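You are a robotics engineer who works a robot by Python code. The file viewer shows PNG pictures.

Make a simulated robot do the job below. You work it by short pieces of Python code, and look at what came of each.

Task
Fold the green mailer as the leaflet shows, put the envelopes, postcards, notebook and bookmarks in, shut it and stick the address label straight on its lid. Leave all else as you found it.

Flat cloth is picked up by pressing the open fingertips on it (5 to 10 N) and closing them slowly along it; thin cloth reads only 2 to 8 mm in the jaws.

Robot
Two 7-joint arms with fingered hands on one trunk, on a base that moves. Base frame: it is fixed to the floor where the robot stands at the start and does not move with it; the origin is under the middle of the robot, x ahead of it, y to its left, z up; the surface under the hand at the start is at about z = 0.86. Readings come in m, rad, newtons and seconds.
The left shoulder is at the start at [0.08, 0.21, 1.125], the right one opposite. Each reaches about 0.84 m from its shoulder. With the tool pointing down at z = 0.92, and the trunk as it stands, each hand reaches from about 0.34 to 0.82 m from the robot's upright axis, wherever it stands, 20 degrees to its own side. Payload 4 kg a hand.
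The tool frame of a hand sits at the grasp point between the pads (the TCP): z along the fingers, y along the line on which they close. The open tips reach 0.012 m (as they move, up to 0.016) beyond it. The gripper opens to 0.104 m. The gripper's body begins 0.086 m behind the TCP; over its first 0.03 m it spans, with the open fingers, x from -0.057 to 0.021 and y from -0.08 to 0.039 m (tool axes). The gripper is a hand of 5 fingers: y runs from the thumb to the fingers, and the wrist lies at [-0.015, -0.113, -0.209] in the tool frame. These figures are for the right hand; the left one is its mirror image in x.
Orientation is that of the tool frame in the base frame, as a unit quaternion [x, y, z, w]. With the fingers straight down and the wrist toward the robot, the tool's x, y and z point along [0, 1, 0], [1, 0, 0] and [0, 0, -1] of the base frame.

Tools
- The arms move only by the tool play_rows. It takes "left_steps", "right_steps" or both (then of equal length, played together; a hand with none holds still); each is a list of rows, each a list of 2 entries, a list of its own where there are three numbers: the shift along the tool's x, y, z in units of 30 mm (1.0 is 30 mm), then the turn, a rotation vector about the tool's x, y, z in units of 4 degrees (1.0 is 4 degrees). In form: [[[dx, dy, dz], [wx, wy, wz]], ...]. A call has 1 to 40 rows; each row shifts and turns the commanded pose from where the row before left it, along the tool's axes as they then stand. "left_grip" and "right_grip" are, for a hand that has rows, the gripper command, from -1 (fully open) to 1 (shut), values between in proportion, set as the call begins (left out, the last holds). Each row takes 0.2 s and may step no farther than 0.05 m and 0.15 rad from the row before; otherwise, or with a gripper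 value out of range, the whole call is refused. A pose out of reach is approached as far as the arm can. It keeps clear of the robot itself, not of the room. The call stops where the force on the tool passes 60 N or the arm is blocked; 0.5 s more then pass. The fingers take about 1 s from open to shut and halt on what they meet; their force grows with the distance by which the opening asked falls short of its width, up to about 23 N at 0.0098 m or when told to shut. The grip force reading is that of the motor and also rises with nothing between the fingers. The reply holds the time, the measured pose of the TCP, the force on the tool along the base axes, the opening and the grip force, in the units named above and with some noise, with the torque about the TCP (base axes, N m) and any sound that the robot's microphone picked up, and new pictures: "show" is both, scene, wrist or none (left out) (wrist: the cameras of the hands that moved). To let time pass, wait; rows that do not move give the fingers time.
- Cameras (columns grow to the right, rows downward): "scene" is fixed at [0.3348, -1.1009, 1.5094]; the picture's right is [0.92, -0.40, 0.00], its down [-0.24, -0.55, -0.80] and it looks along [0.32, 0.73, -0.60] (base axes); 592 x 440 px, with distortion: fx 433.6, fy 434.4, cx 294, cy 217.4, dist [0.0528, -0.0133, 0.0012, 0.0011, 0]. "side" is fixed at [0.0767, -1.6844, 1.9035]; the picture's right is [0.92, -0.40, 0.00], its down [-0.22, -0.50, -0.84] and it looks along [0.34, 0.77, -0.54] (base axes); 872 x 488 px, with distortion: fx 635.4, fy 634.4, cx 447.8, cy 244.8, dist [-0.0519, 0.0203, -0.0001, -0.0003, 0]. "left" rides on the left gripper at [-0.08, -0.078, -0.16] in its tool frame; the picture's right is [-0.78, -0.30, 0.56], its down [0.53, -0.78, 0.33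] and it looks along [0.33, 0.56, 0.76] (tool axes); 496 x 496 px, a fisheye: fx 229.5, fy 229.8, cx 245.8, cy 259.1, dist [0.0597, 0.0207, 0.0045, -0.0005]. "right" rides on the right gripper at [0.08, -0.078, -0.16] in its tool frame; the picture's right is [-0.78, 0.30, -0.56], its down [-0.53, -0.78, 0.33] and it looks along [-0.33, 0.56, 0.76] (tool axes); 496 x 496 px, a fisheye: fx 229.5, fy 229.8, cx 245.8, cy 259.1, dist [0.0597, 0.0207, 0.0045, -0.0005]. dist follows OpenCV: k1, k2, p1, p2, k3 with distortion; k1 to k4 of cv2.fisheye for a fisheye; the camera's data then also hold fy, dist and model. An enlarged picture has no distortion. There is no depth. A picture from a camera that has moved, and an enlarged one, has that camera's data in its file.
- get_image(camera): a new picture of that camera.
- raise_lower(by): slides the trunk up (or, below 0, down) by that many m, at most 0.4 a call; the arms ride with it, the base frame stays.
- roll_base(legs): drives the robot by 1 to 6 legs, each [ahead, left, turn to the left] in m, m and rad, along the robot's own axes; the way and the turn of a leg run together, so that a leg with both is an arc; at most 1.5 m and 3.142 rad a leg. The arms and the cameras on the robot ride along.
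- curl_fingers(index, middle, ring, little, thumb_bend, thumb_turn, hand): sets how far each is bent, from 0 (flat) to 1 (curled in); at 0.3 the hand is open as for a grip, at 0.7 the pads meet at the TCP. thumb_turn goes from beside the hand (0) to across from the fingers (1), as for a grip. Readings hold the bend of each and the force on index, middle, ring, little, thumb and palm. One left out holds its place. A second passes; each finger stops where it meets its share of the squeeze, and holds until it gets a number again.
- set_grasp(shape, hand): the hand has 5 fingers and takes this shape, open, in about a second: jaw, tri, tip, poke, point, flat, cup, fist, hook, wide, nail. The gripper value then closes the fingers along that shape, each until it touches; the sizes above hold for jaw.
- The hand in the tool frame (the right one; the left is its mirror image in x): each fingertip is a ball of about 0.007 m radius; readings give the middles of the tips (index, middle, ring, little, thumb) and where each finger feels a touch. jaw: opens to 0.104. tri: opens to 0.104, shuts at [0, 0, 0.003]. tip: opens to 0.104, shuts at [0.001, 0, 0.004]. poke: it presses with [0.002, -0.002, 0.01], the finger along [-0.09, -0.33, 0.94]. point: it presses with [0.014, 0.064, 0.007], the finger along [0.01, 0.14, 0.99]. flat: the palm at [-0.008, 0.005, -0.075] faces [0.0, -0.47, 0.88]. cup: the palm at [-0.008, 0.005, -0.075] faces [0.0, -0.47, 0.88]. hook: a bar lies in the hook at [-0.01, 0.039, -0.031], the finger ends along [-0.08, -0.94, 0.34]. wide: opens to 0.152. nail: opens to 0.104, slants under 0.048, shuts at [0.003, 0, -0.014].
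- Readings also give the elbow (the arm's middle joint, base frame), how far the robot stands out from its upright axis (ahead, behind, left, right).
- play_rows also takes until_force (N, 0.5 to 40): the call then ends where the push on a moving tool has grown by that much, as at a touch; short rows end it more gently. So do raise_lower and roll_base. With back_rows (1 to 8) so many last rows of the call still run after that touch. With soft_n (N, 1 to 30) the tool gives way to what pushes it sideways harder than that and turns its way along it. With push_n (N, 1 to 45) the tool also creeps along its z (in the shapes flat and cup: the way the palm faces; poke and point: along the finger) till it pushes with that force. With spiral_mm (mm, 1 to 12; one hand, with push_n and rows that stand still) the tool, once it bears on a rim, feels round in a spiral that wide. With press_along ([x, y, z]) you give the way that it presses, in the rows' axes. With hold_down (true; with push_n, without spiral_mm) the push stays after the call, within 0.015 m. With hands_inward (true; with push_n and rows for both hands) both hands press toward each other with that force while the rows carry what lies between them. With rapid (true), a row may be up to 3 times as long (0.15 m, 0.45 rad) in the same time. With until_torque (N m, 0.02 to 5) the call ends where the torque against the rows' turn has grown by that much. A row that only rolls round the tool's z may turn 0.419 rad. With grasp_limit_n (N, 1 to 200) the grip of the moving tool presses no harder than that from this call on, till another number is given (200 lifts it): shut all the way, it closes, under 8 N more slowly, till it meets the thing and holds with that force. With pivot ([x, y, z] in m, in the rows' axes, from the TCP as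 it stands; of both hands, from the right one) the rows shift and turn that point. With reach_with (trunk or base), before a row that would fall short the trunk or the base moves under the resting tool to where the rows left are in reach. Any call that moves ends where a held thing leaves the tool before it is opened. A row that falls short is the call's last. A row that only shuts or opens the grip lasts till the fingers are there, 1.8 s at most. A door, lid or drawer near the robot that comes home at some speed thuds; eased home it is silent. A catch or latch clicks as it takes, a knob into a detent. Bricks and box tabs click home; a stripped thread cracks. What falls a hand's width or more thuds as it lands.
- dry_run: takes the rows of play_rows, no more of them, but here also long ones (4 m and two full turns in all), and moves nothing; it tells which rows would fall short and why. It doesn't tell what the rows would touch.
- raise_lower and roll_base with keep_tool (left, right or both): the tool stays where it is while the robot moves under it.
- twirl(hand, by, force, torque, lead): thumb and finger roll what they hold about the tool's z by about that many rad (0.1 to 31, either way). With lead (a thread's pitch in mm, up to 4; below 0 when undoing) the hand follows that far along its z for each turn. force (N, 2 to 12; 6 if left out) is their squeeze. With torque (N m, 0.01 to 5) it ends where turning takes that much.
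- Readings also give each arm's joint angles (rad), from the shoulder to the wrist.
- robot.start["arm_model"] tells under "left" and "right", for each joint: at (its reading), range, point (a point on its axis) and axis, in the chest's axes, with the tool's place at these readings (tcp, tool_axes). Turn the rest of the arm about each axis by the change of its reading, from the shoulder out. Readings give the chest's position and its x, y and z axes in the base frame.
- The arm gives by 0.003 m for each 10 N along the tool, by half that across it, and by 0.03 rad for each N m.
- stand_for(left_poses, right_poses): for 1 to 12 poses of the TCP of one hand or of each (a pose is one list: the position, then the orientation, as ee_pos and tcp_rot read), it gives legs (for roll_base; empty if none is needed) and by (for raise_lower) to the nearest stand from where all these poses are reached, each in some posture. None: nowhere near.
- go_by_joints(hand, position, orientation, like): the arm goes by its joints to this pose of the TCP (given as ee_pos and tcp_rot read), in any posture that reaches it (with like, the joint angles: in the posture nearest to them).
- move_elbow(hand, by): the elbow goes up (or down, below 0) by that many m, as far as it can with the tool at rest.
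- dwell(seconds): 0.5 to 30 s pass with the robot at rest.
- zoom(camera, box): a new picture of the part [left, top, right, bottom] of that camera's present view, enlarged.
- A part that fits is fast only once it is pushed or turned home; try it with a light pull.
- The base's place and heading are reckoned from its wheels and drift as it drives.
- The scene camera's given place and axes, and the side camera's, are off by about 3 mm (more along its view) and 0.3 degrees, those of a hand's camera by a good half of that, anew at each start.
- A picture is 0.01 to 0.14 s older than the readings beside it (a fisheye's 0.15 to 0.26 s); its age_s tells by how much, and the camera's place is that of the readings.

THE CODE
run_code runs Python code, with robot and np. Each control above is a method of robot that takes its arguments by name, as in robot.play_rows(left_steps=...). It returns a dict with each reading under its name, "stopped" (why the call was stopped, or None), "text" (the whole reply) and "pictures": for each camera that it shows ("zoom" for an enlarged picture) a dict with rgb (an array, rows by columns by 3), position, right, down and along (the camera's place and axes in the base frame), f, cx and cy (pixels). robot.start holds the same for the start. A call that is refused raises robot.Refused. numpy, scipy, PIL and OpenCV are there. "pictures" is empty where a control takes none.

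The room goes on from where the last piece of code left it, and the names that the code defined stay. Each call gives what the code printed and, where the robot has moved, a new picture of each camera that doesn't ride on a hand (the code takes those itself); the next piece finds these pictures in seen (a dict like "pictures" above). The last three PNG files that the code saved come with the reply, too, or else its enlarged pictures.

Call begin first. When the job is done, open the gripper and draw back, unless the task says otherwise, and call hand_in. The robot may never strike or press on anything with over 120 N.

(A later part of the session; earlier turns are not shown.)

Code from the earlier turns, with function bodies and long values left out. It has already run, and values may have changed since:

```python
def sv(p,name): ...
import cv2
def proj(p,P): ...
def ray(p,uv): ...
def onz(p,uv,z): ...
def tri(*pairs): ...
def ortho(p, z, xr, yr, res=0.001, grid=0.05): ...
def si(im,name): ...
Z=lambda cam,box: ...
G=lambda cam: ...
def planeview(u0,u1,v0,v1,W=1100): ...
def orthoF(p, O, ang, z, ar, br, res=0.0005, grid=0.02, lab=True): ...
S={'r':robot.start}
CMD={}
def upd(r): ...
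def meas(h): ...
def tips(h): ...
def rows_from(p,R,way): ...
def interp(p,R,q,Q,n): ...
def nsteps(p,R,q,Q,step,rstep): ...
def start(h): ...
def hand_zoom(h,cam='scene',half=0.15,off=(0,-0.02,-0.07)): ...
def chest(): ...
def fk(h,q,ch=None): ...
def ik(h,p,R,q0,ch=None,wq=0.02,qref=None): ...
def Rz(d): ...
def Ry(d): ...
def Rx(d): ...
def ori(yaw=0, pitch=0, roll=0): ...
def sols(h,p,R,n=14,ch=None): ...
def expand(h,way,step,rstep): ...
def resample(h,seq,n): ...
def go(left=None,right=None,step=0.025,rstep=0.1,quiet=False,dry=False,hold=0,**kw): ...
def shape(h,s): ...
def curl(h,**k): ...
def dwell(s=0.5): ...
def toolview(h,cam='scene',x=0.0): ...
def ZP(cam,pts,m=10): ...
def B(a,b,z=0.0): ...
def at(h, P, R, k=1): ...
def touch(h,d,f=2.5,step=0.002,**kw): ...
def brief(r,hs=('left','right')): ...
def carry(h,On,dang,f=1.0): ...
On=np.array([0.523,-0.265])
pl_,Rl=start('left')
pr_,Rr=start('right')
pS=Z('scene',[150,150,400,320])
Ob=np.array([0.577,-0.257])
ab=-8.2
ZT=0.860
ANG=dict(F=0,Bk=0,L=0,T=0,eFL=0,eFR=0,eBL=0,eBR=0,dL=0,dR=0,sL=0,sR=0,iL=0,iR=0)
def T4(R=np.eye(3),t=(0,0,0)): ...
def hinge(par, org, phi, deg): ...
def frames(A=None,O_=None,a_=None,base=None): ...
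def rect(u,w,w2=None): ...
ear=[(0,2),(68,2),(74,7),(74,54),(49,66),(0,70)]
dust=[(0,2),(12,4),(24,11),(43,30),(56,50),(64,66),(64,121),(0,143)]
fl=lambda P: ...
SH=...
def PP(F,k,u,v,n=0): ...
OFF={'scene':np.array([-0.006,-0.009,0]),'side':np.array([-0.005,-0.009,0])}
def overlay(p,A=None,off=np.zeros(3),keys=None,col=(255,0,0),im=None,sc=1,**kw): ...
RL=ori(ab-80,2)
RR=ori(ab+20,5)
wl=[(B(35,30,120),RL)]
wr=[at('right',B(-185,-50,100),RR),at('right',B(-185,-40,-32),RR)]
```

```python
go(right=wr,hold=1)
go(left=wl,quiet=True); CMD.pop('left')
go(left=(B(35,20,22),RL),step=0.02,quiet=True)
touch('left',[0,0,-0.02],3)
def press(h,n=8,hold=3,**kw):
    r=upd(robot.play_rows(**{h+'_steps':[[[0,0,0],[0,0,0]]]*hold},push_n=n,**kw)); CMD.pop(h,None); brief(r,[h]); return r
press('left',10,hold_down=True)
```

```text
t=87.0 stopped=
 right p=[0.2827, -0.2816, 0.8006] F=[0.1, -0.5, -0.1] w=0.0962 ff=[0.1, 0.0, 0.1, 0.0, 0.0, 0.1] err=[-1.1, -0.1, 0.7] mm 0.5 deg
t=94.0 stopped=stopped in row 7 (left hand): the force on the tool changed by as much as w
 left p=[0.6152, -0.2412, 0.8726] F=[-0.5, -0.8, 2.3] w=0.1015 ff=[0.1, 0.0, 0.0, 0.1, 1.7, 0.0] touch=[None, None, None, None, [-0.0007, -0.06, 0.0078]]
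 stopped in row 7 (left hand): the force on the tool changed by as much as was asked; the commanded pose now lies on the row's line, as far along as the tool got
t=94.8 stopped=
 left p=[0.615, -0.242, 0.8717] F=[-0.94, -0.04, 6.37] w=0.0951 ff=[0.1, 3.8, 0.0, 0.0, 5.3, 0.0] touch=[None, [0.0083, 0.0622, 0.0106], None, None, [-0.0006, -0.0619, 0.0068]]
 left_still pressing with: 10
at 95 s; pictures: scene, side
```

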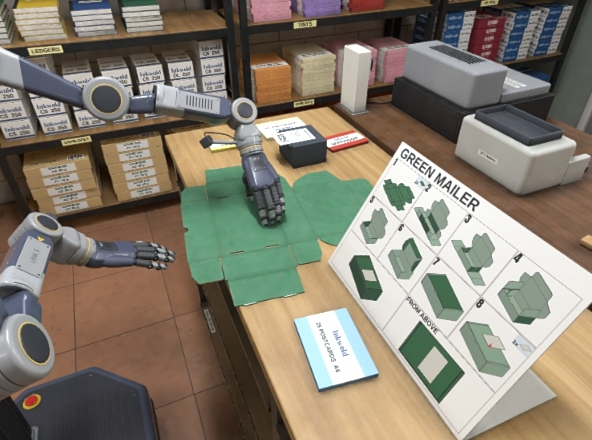

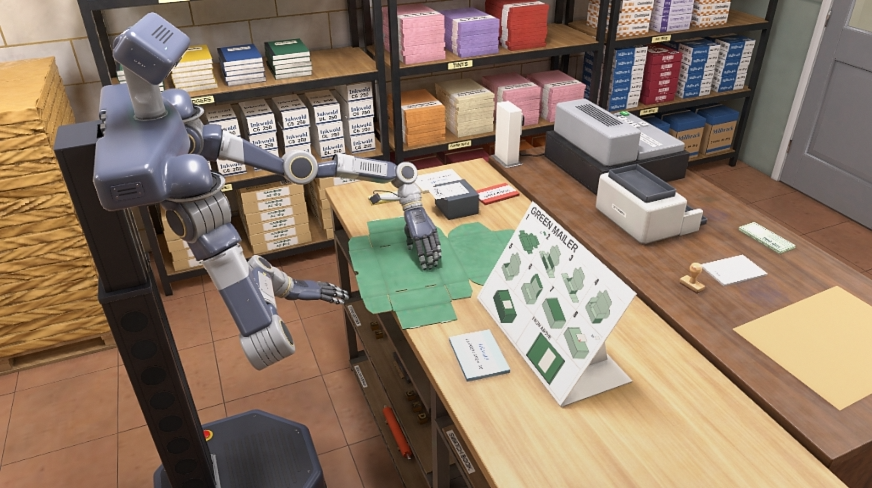

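```python
def arcF(th,r=50,b=-30,n=8):
    t=np.radians(th); return B(-78-r*np.cos(t)-n*np.sin(t),b,1+r*np.sin(t)-n*np.cos(t))
tR=np.array(S['r']['right_fingertips'][1])
go(right=at('right',B(-128,-30,-32),RR,tR),step=0.012,quiet=True)
go(right=[at('right',arcF(t),RR,tR) for t in range(0,46,15)],step=0.008,hold=2)
pa=Z('scene',[130,150,330,320])
go(right=[at('right',arcF(t),RR,tR) for t in range(60,91,15)],step=0.008,hold=2)
pb=Z('scene',[130,150,330,320])
si(overlay(pa,dict(F=55),off=OFF['scene']),'a.png'); si(overlay(pb,dict(F=90),off=OFF['scene']),'b.png')
```

```text
t=102.1 stopped=
 right p=[0.348, -0.2831, 0.8607] F=[-3.05, -1.48, -3.32] w=0.0962 ff=[0.1, 4.2, 0.1, 0.0, 0.0, 0.1] err=[-2.6, -2.1, -1.9] mm 0.6 deg touch=[None, [-0.012, 0.0894, -0.0481], None, None, None]
 left_still pressing with: 10
t=104.3 stopped=
 right p=[0.3831, -0.2858, 0.8816] F=[-4.49, -1.28, -3.55] w=0.0962 ff=[0.5, 5.0, 0.1, 0.0, 0.0, 0.1] err=[-0.2, -0.1, -1.3] mm 0.9 deg touch=[[0.0106, 0.0921, -0.0401], [-0.0158, 0.1063, -0.0218], None, None, None]
 left_still pressing with: 10
at 104 s; pictures: scene, side, a.png, b.png
```

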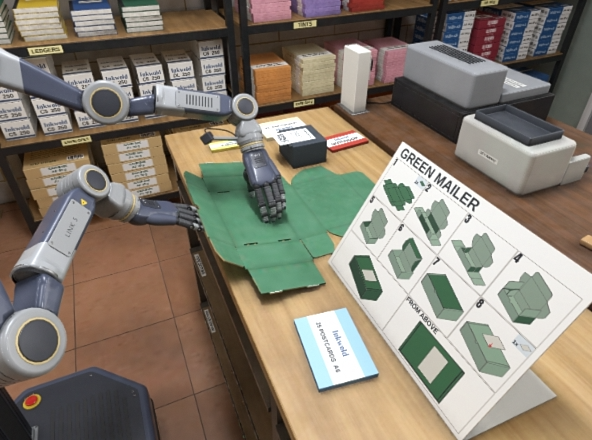

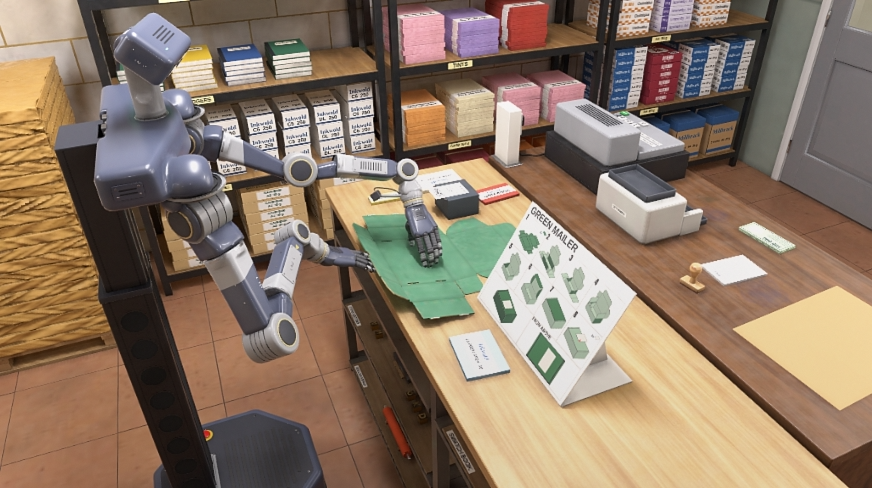

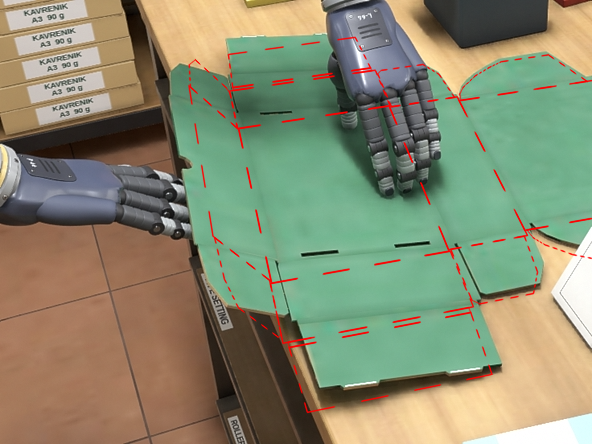

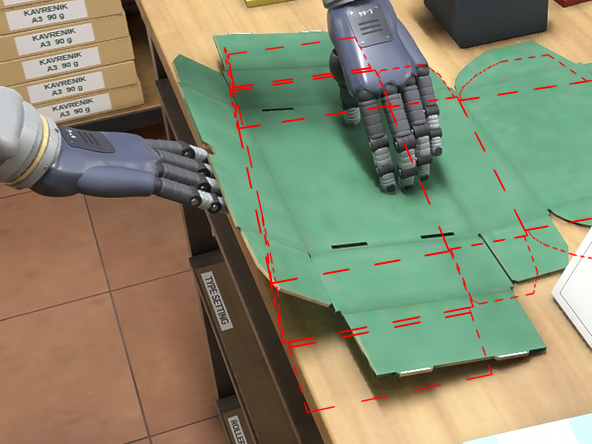

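```python
print(tips('right'), S['r']['left_ee_pos'])
go(right=[at('right',arcF(t,n=n),RR,tR) for t,n in ((75,10),(60,15),(45,25),(30,45))],step=0.008,hold=2)
pa=Z('scene',[150,140,400,320]); pb=G('left')
si(overlay(pa,dict(F=25),off=OFF['scene']),'a.png'); si(orthoF(pb,On,0,0.862,(-0.2,0.3),(-0.3,0.3),0.0006),'b.png')
si(orthoF(pa,On,0,0.862,(-0.2,0.3),(-0.3,0.3),0.0006),'c.png')
```

```text
[[ 0.47293453 -0.2554168   0.91482106]
 [ 0.48517325 -0.27580447  0.90474801]
 [ 0.47986682 -0.29949365  0.90841057]
 [ 0.46313832 -0.32507898  0.91945088]
 [ 0.42744448 -0.23573538  0.93336177]] [0.6188, -0.2403, 0.8804]
t=110.0 stopped=
 right p=[0.3261, -0.2784, 0.8204] F=[-0.04, -0.01, 0.3] w=0.0962 ff=[0.0, 0.0, 0.1, 0.0, 0.1, 0.0] err=[0.1, -0.9, 1.5] mm 0.3 deg
 left_still pressing with: 10
at 110 s; pictures: scene, side, a.png, b.png, c.png
```

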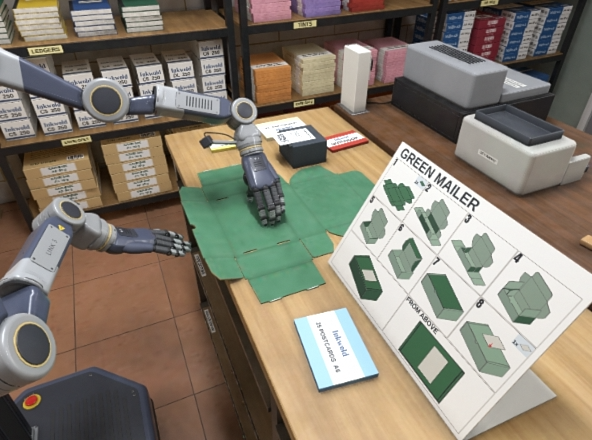

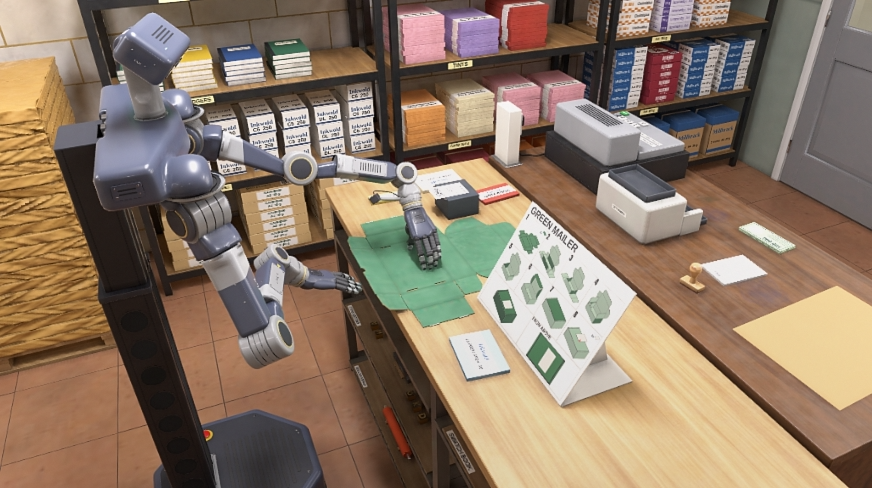

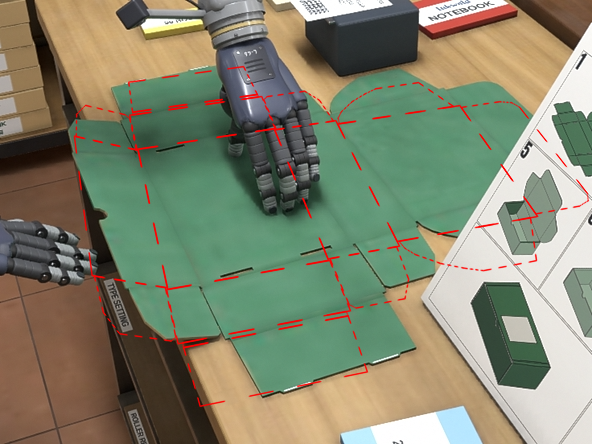

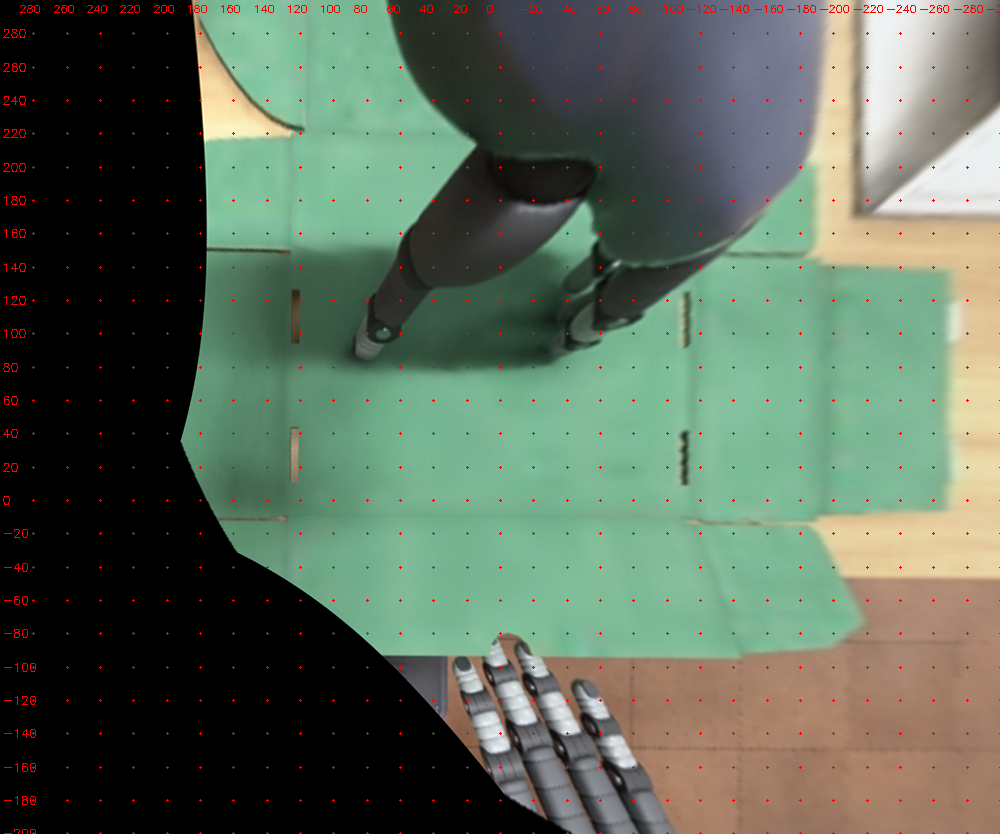

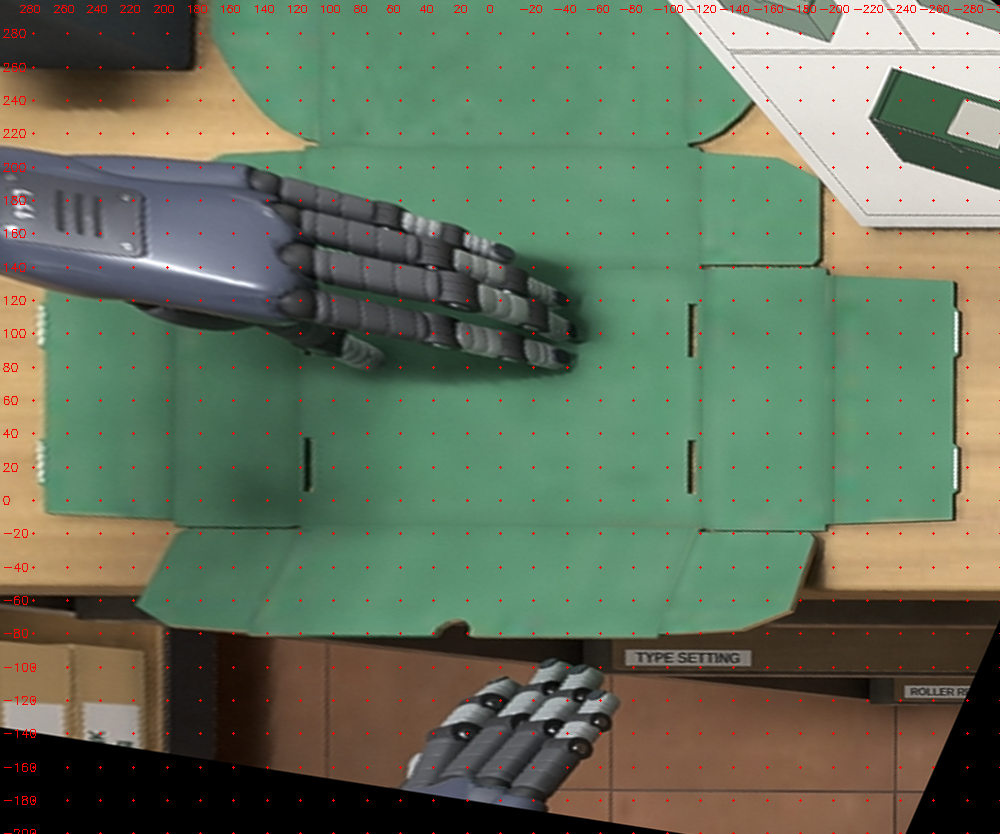

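```python
Ob=np.array([0.591,-0.259]); ab=-0.4; ANG['F']=20
p,R=meas('left'); CMD.pop('left',None)
go(left=(p+[0,0,0.02],R),step=0.01,quiet=True); CMD.clear()
RL=ori(-88,2)
go(left=(B(-12,-15,25),RL),quiet=True)
touch('left',[0,0,-0.02],3)
press('left',20,hold=5,hold_down=True)
RR=ori(15,5)
go(right=[at('right',arcF(t,r=56,b=-25,n=n),RR,tR) for t,n in ((15,40),(25,20),(30,8),(45,8),(60,8),(75,8),(90,8))],step=0.008,hold=2)
pb=Z('scene',[130,150,330,320]); si(overlay(pb,dict(F=90),off=OFF['scene']),'b.png')
```

```text
t=114.8 stopped=stopped in row 10 (left hand): the force on the tool changed by as much as 
 left p=[0.578, -0.2747, 0.8735] F=[-0.8, 0.4, 1.4] w=0.0970 ff=[0.1, 0.0, 0.0, 0.1, 1.2, 0.1] touch=[None, None, None, None, [-0.0006, -0.0601, 0.0079]]
 stopped in row 10 (left hand): the force on the tool changed by as much as was asked; the commanded pose now lies on the row's line, as far along as the tool got
t=116.4 stopped=
 left p=[0.5791, -0.2747, 0.8727] F=[-1.98, 1.71, 16.21] w=0.0971 ff=[0.0, 8.5, 0.1, 0.1, 12.6, 0.0] touch=[None, [0.0068, 0.0617, 0.0109], None, None, [-0.0031, -0.0661, 0.0079]]
 left_still pressing with: 20
t=121.2 stopped=
 right p=[0.3997, -0.3019, 0.8909] F=[-3.64, -0.16, -2.24] w=0.0962 ff=[0.0, 0.0, 4.1, 0.0, 0.0, 0.1] err=[-1.6, -1.4, 2.0] mm 0.2 deg touch=[None, None, [-0.0362, 0.1065, -0.025], None, None]
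 left_still pressing with: 20
at 121 s; pictures: scene, side, b.png
```

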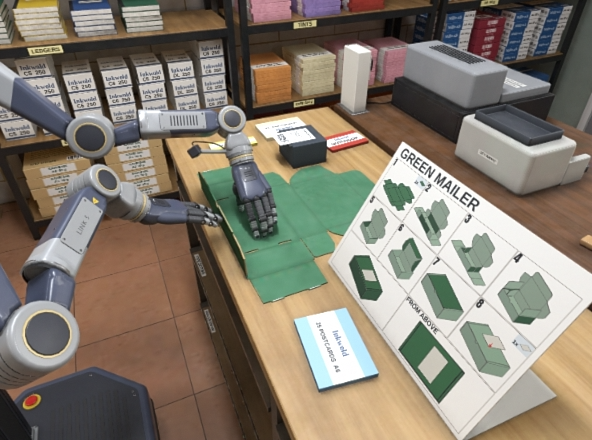

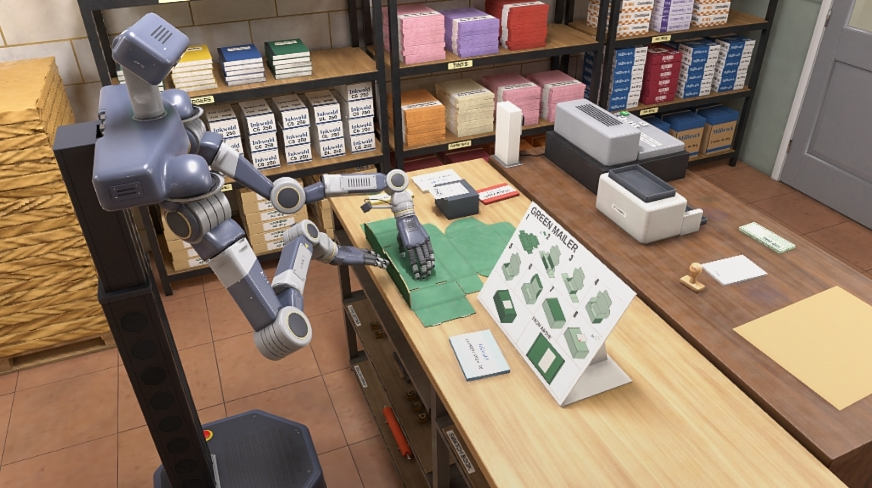

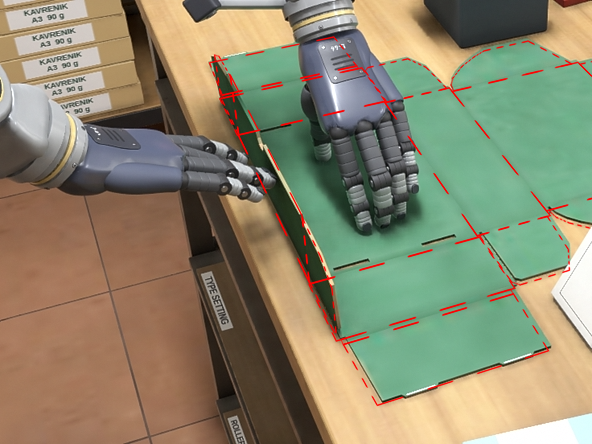

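```python
go(right=[at('right',arcF(t,r=54,b=-25),RR,tR) for t in (100,110,118)],step=0.006,hold=3)
pa=Z('scene',[180,150,330,300]); si(overlay(pa,dict(F=120),off=OFF['scene'],sc=1.5),'a.png')
go(right=[at('right',arcF(t,r=54,b=-25,n=n),RR,tR) for t,n in ((100,8),(90,15),(90,45))],step=0.008,hold=3)
pb=Z('scene',[180,150,330,300]); si(overlay(pb,dict(F=90),off=OFF['scene'],sc=1.5),'b.png')
si(overlay(G('left'),dict(F=90),sc=2),'c.png')
```

```text
t=125.6 stopped=
 right p=[0.4261, -0.3024, 0.8863] F=[-3.36, -0.01, 0.44] w=0.0962 ff=[0.0, 5.4, 0.1, 0.1, 0.0, 0.0] err=[-1.5, -1.7, 2.0] mm 0.3 deg touch=[None, [-0.0154, 0.116, -0.0221], None, None, None]
 left_still pressing with: 20
t=129.1 stopped=
 right p=[0.3632, -0.3016, 0.888] F=[0.32, -0.02, 0.35] w=0.0962 ff=[0.0, 0.0, 0.0, 0.1, 0.0, 0.0] err=[-1.1, -1.4, 1.1] mm 0.1 deg
 left_still pressing with: 20
at 130 s; pictures: scene, side, a.png, b.png, c.png
```

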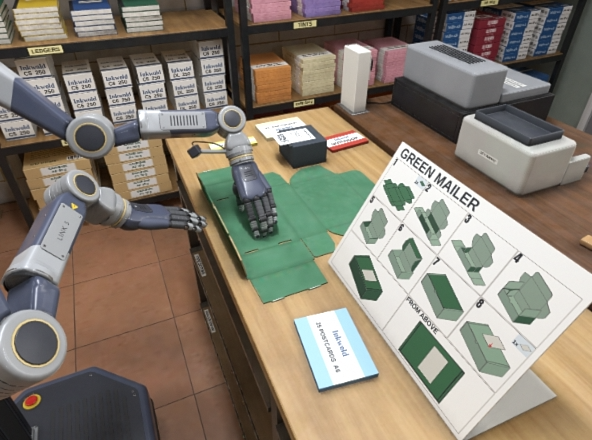

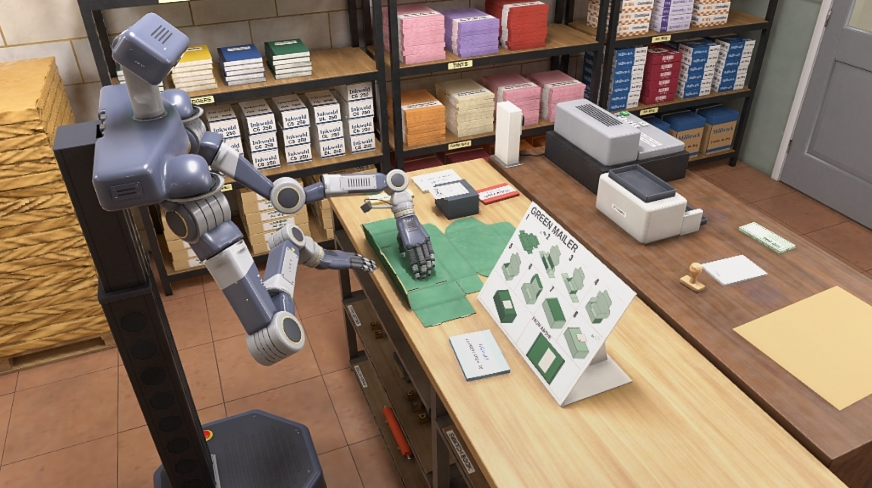

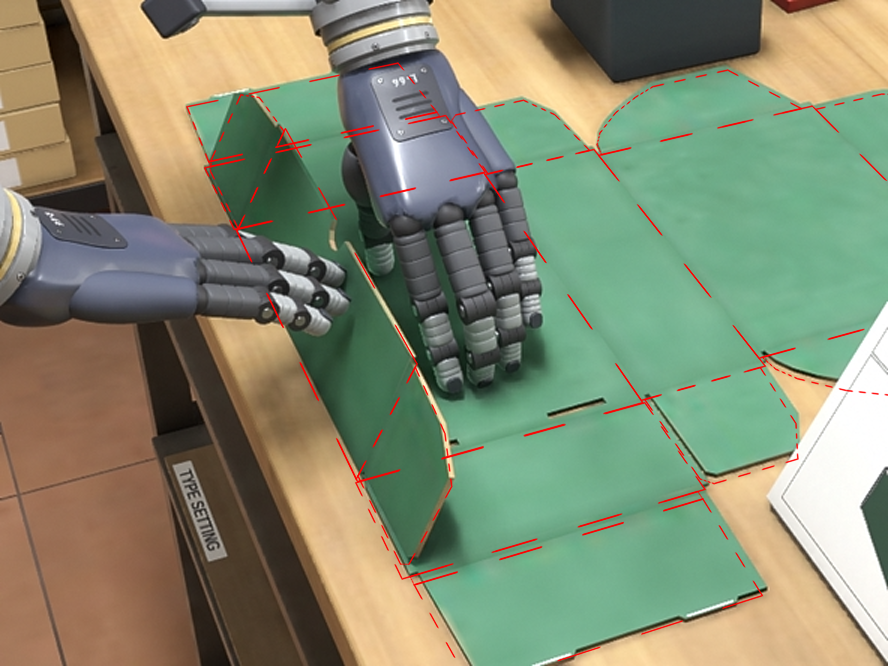

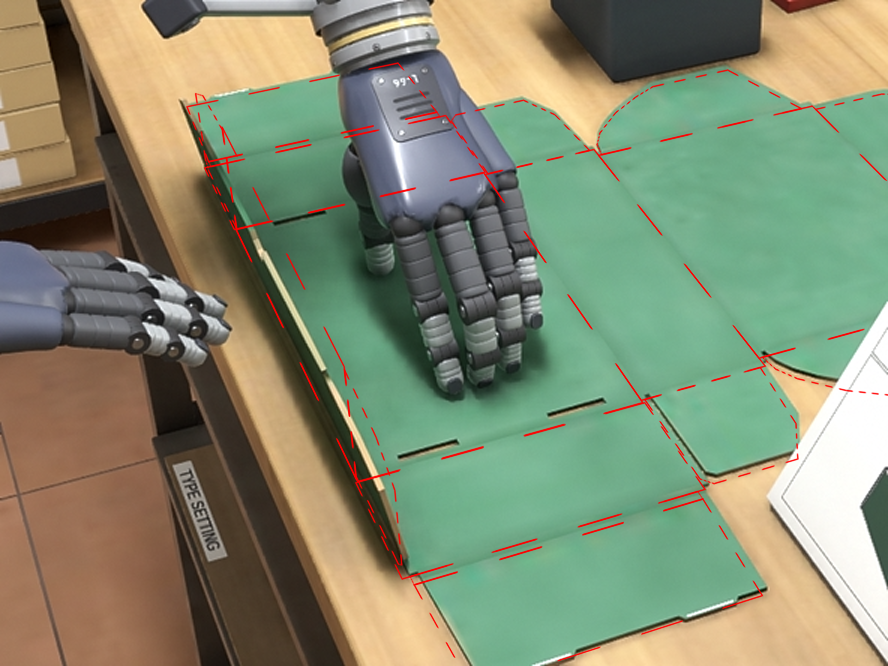

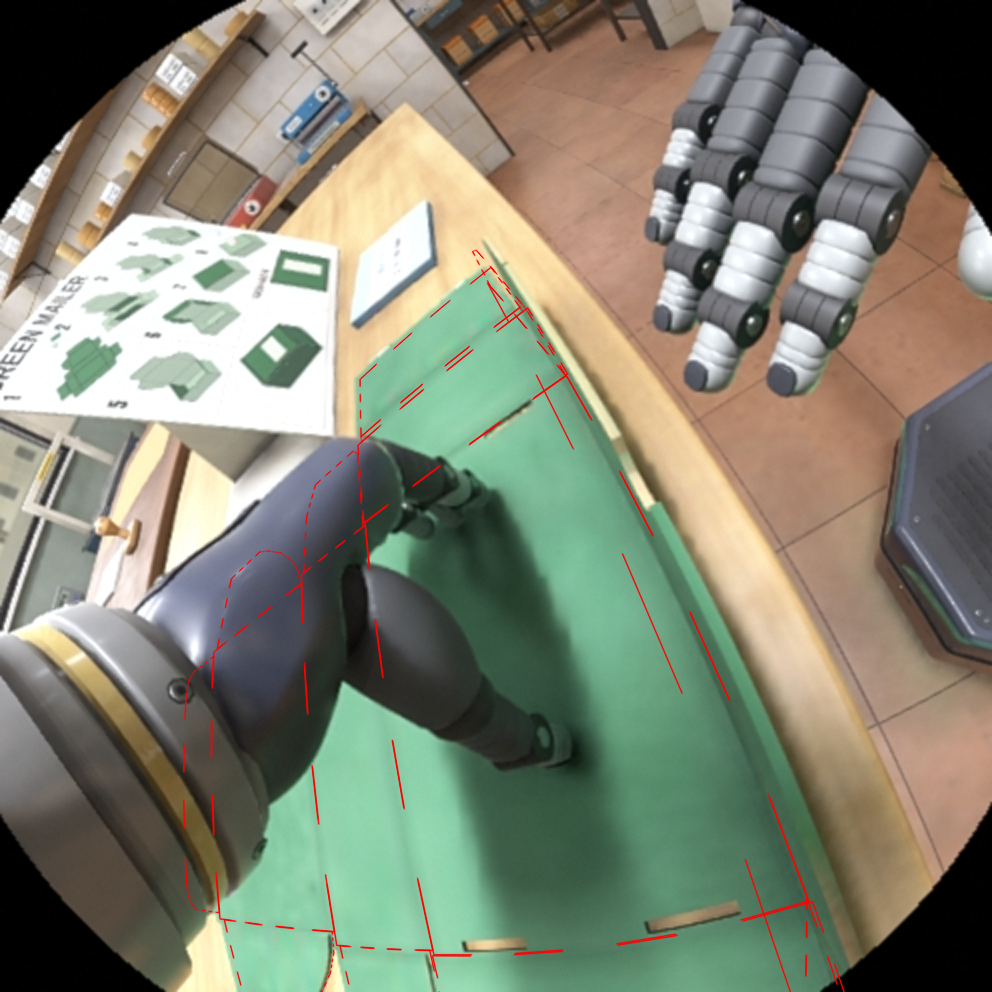

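```python
p,R=meas('left'); CMD.pop('left',None)
go(left=(p+[0,0,0.015],R),step=0.01,quiet=True); CMD.pop('left')
go(left=(B(2,-15,22),RL),quiet=True)
touch('left',[0,0,-0.02],3)
press('left',20,hold=5,hold_down=True)
go(right=[at('right',arcF(t,r=54,b=-25),RR,tR) for t in (90,100,110,120,131)],step=0.007,hold=5)
pa=Z('scene',[180,150,330,300]); si(overlay(pa,dict(F=132),off=OFF['scene'],sc=1.5),'a.png')
go(right=[at('right',arcF(t,r=54,b=-25,n=n),RR,tR) for t,n in ((115,8),(100,8),(90,15),(90,45))],step=0.008,hold=3)
pb=Z('scene',[180,150,330,300]); si(overlay(pb,dict(F=90),off=OFF['scene'],sc=1.5),'b.png')
```

```text
Traceback (most recent call last):
  File "code33", line 3, in <module>
    go(left=(p+[0,0,0.015],R),step=0.01,quiet=True); CMD.pop('left')
                                                     ~~~~~~~^^^^^^^^
KeyError: 'left'
at 132 s; pictures: scene, side
```

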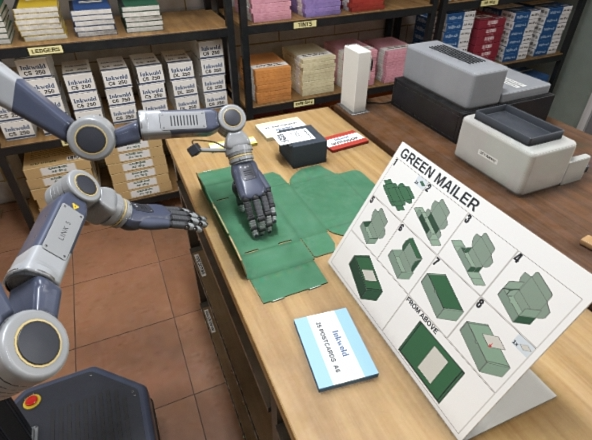

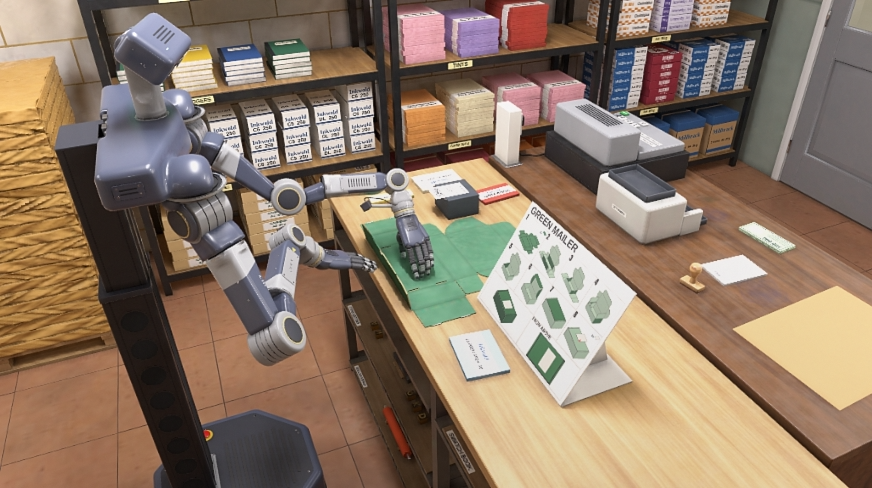

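```python
def rel(h,d,step=0.01,**kw):
    p,R=start(h); r=go(**{h:(p+np.array(d,float),R)},step=step,quiet=True,**kw); return r
def sync(*hs):
    for h in hs or ('left','right'): CMD.pop(h,None)
brief(S['r'],['left'])
rel('left',[0,0,0.012],hold=1); sync('left'); brief(S['r'],['left'])
go(left=(B(2,-15,22),RL),quiet=True)
touch('left',[0,0,-0.02],3)
press('left',20,hold=5,hold_down=True)
go(right=[at('right',arcF(t,r=54,b=-25),RR,tR) for t in (90,100,110,120,131)],step=0.007,hold=5)
pa=Z('scene',[180,150,330,300]); si(overlay(pa,dict(F=132),off=OFF['scene'],sc=1.5),'a.png')
go(right=[at('right',arcF(t,r=54,b=-25,n=n),RR,tR) for t,n in ((115,8),(100,8),(90,15),(90,45))],step=0.008,hold=3)
pb=Z('scene',[180,150,330,300]); si(overlay(pb,dict(F=90),off=OFF['scene'],sc=1.5),'b.png')
```

```text
t=132.5 stopped=
 left p=[0.5774, -0.2748, 0.8752] F=[0.1, 0.3, 0.8] w=0.0951 ff=[0.0, 0.0, 0.0, 0.0, 0.0, 0.0]
t=133.6 stopped=
 left p=[0.5781, -0.2752, 0.8877] F=[0.3, 0.0, 0.4] w=0.1035 ff=[0.0, 0.0, 0.1, 0.1, 0.0, 0.0]
t=136.8 stopped=stopped in row 8 (left hand): the force on the tool changed by as much as w
 left p=[0.5933, -0.2737, 0.8729] F=[0.0, -1.2, 1.7] w=0.1035 ff=[0.0, 0.1, 0.0, 0.0, 1.8, 0.0] touch=[None, None, None, None, [-0.0002, -0.0603, 0.0076]]
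 stopped in row 8 (left hand): the force on the tool changed by as much as was asked; the commanded pose now lies on the row's line, as far along as the tool got
t=138.3 stopped=
 left p=[0.5954, -0.2734, 0.8724] F=[-2.13, 1.73, 16.06] w=0.0960 ff=[0.0, 7.2, 0.1, 0.0, 14.8, 0.1] touch=[None, [0.0076, 0.0628, 0.011], None, None, [-0.0041, -0.0655, 0.007]]
 left_still pressing with: 20
t=142.7 stopped=
 right p=[0.439, -0.3004, 0.8804] F=[-3.92, 0.01, 1.36] w=0.0962 ff=[0.1, 3.2, 0.0, 0.0, 0.0, 0.0] err=[0.3, 0.3, 1.5] mm 0.6 deg touch=[None, [-0.0151, 0.1153, -0.0201], None, None, None]
 left_still pressing with: 20
t=146.4 stopped=
 right p=[0.3634, -0.3013, 0.8884] F=[-0.27, 0.24, 0.2] w=0.0962 ff=[0.0, 0.0, 0.1, 0.0, 0.0, 0.1] err=[-0.9, -1.1, 1.5] mm 0.2 deg
 left_still pressing with: 20
at 147 s; pictures: scene, side, a.png, b.png
```

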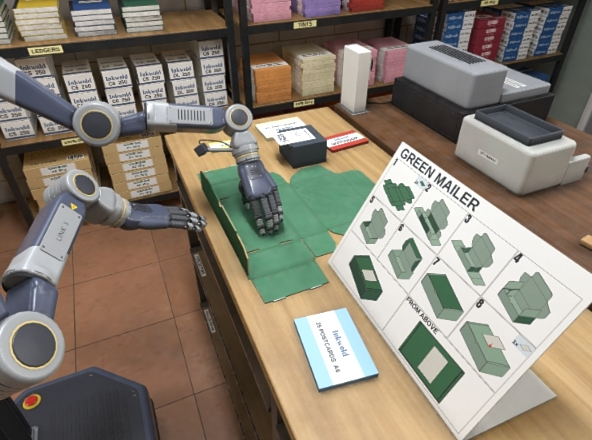

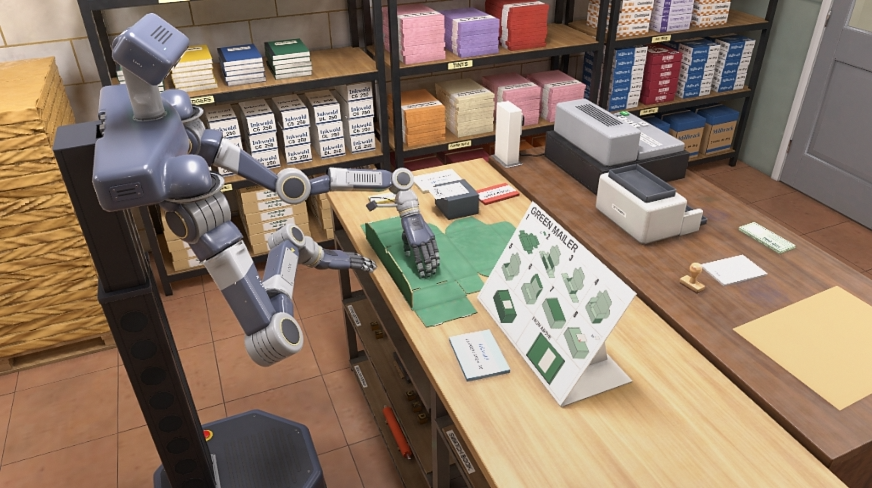

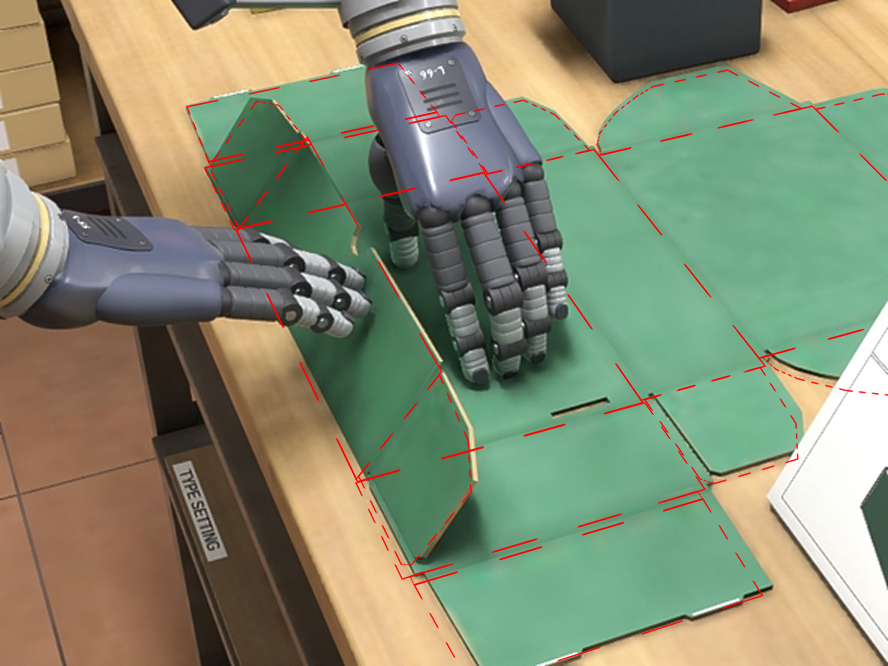

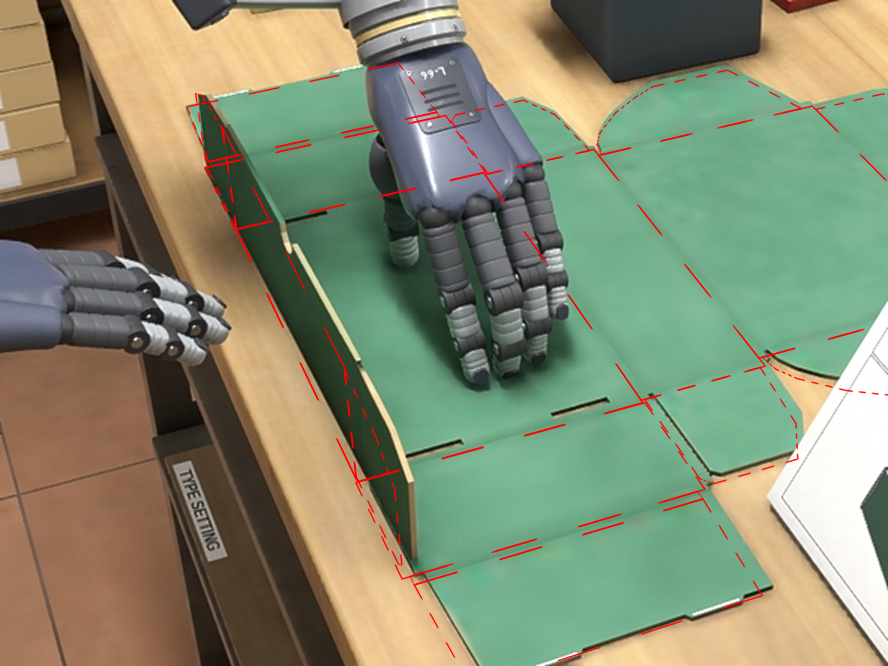

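```python
Ob=np.array([0.593,-0.259]); ab=0.0; ANG['F']=93
def hug(th,yaw=0,tilt=0):
    t=np.radians(th); y=np.array([np.sin(t),0,-np.cos(t)]); z=np.array([0,-1.,0]); R=np.array([np.cross(y,z),y,z]).T
    return Rz(yaw)@R@Rx(tilt)
c0,C0=chest()
for dx,dz in ((0,0),(0.1,0),(0.1,-0.1),(0.05,-0.1)):
    print('--',dx,dz)
    for th in (0,20,60,90,120):
        t=np.radians(th); R=hug(th); tip=np.array([0.60+0.118*np.cos(t),-0.155,0.87+0.118*np.sin(t)])
        p=tip-R@np.array([0,0.059,0.003])
        ss=sols('left',p,R,8,ch=(c0+[dx,0,dz],C0))
        print(th,[(np.round(s[0],2).tolist(),np.round(s[1],2).tolist(),round(s[2],2)) for s in ss[:2]])
```

```text
-- 0 0
0 []
20 []
60 [([0.48, 0.65, -0.46, 0.99, 1.49, -1.11, 0.6], [0.2, 0.04, 1.02], np.float64(0.89)), ([0.05, 0.63, 0.35, 0.99, 1.05, -1.35, 0.53], [0.22, -0.05, 1.02], np.float64(0.65))]
90 [([0.04, 0.36, 0.35, 1.12, 1.48, -1.29, -0.11], [0.15, -0.05, 0.98], np.float64(0.72)), ([-0.1, 0.39, 0.58, 1.12, 1.39, -1.35, -0.12], [0.16, -0.07, 0.99], np.float64(0.66))]
120 [([0.93, 0.56, -1.41, 0.81, -0.28, 1.23, 1.95], [0.14, 0.09, 1.02], np.float64(0.78)), ([-0.01, 0.35, 0.55, 0.81, 1.71, -1.57, -0.9], [0.15, -0.06, 0.98], np.float64(0.44))]
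-- 0.1 0
0 [([0.23, 1.17, -1.28, 0.06, -0.98, 1.46, -1.97], [0.42, 0.03, 1.15], np.float64(0.03)), ([0.17, 1.15, 0.65, 0.06, 0.26, -1.51, 1.15], [0.42, -0.02, 1.14], np.float64(0.03))]
20 [([0.67, 1.06, -1.4, 0.84, -1.07, 1.09, -1.94], [0.35, 0.13, 1.12], np.float64(0.8)), ([0.68, 1.14, -1.58, 0.84, -0.86, 1.03, -1.99], [0.36, 0.14, 1.15], np.float64(0.8))]
60 [([0.91, 0.37, -0.82, 1.44, 1.44, -1.15, 0.72], [0.21, 0.04, 0.99], np.float64(0.85)), ([0.1, 0.29, 0.26, 1.44, 1.15, -1.41, 0.65], [0.23, -0.05, 0.98], np.float64(0.6))]
90 [([0.13, 0.03, 0.25, 1.48, 1.58, -1.31, -0.06], [0.15, -0.06, 0.97], np.float64(0.7)), ([0.11, 0.03, 0.27, 1.48, 1.58, -1.31, -0.06], [0.15, -0.06, 0.97], np.float64(0.7))]
120 [([0.11, -0.01, 0.31, 1.17, 1.92, -1.54, -0.86], [0.14, -0.06, 0.97], np.float64(0.46)), ([0.16, -0.01, 0.26, 1.17, 1.91, -1.55, -0.86], [0.14, -0.06, 0.97], np.float64(0.46))]
-- 0.1 -0.1
0 [([0.45, 1.28, -1.36, 0.52, -0.96, 1.43, -1.66], [0.41, 0.09, 1.08], np.float64(0.49)), ([0.45, 1.27, -1.35, 0.52, -0.98, 1.43, -1.65], [0.41, 0.09, 1.08], np.float64(0.49))]
20 [([0.74, 1.21, -1.37, 1.03, -1.07, 1.14, -1.7], [0.35, 0.15, 1.06], np.float64(0.87)), ([0.75, 1.32, -1.56, 1.03, -0.85, 1.05, -1.77], [0.36, 0.16, 1.1], np.float64(0.84))]
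60 [([0.99, 0.59, -0.96, 1.64, 1.5, -1.12, 1.06], [0.23, 0.09, 0.92], np.float64(0.88)), ([1.18, 1.14, -1.65, 1.64, -0.95, 0.57, -2.28], [0.24, 0.21, 1.05], np.float64(0.69))]
90 [([0.14, 0.09, 0.25, 1.76, 1.48, -1.33, 0.29], [0.17, -0.05, 0.87], np.float64(0.68)), ([0.07, 0.09, 0.32, 1.76, 1.47, -1.34, 0.29], [0.17, -0.05, 0.87], np.float64(0.67))]
120 [([0.12, -0.06, 0.28, 1.56, 1.91, -1.42, -0.55], [0.12, -0.06, 0.87], np.float64(0.59)), ([0.17, -0.06, 0.23, 1.56, 1.9, -1.42, -0.55], [0.12, -0.06, 0.87], np.float64(0.58))]
-- 0.05 -0.1
0 []
20 [([0.54, 1.27, -1.31, 0.7, -1.01, 1.22, -1.83], [0.34, 0.12, 1.08], np.float64(0.67)), ([0.55, 1.33, -1.48, 0.7, -0.83, 1.17, -1.87], [0.35, 0.12, 1.1], np.float64(0.67))]
60 [([0.77, 0.68, -0.78, 1.43, 1.5, -1.12, 1.0], [0.23, 0.08, 0.93], np.float64(0.89)), ([0.66, 0.62, -0.59, 1.43, -1.74, 1.2, -2.15], [0.23, 0.06, 0.92], np.float64(0.8))]
90 [([0.11, 0.24, 0.25, 1.59, 1.43, -1.31, 0.27], [0.16, -0.05, 0.88], np.float64(0.7)), ([0.04, 0.25, 0.35, 1.59, 1.42, -1.33, 0.27], [0.17, -0.05, 0.88], np.float64(0.68))]
120 [([0.09, 0.1, 0.29, 1.41, 1.86, -1.4, -0.55], [0.12, -0.05, 0.87], np.float64(0.61)), ([0.01, 0.1, 0.38, 1.41, 1.85, -1.41, -0.55], [0.12, -0.06, 0.87], np.float64(0.6))]
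at 147 s; pictures: none, as the robot has not moved
```

```python
def unpress(h,dz=0.03):
    sync(h); rel(h,[0,0,dz+0.012],hold=1); sync(h)
unpress('left',0.08)
go(left=([0.62,-0.05,1.06],ori(-30,0)),right=([0.44,-0.40,1.04],ori(10,0)),quiet=True); sync()
shape('right','tri')
r=upd(robot.roll_base(legs=[[0.08,0,0]])); brief(r); print(r['robot x, y, heading'])
go(left=([0.68,0.08,1.08],ori(0,0)),right=([0.48,-0.40,1.04],ori(10,0)),hold=2)
pL1=G('left'); si(cv2.resize(pL1['rgb'],None,fx=2,fy=2),'a.png')
pR1=G('right'); si(overlay(pR1,sc=2),'b.png')
```

```text
t=156.9 stopped=
 left p=[0.6997, -0.0499, 1.0603] F=[0.4, -0.2, -0.8] w=0.0993 ff=[0.0, 0.1, 0.0, 0.1, 0.1, 0.1]
 right p=[0.5181, -0.4001, 1.0398] F=[0.5, -0.2, -0.2] w=0.0982 ff=[0.0, 0.1, 0.1, 0.0, 0.0, 0.0]
[0.0592, -0.2611, -0.004]
t=158.8 stopped=
 left p=[0.6801, 0.0809, 1.0803] F=[0.21, 0.22, -0.15] w=0.0993 ff=[0.0, 0.0, 0.0, 0.1, 0.0, 0.0] err=[0.1, 0.9, 0.3] mm 0.4 deg
 right p=[0.4814, -0.3998, 1.0405] F=[-0.03, -0.02, -0.08] w=0.0982 ff=[0.0, 0.1, 0.1, 0.0, 0.0, 0.1] err=[1.4, 0.2, 0.5] mm 0.3 deg
at 159 s; pictures: scene, side, a.png, b.png
```

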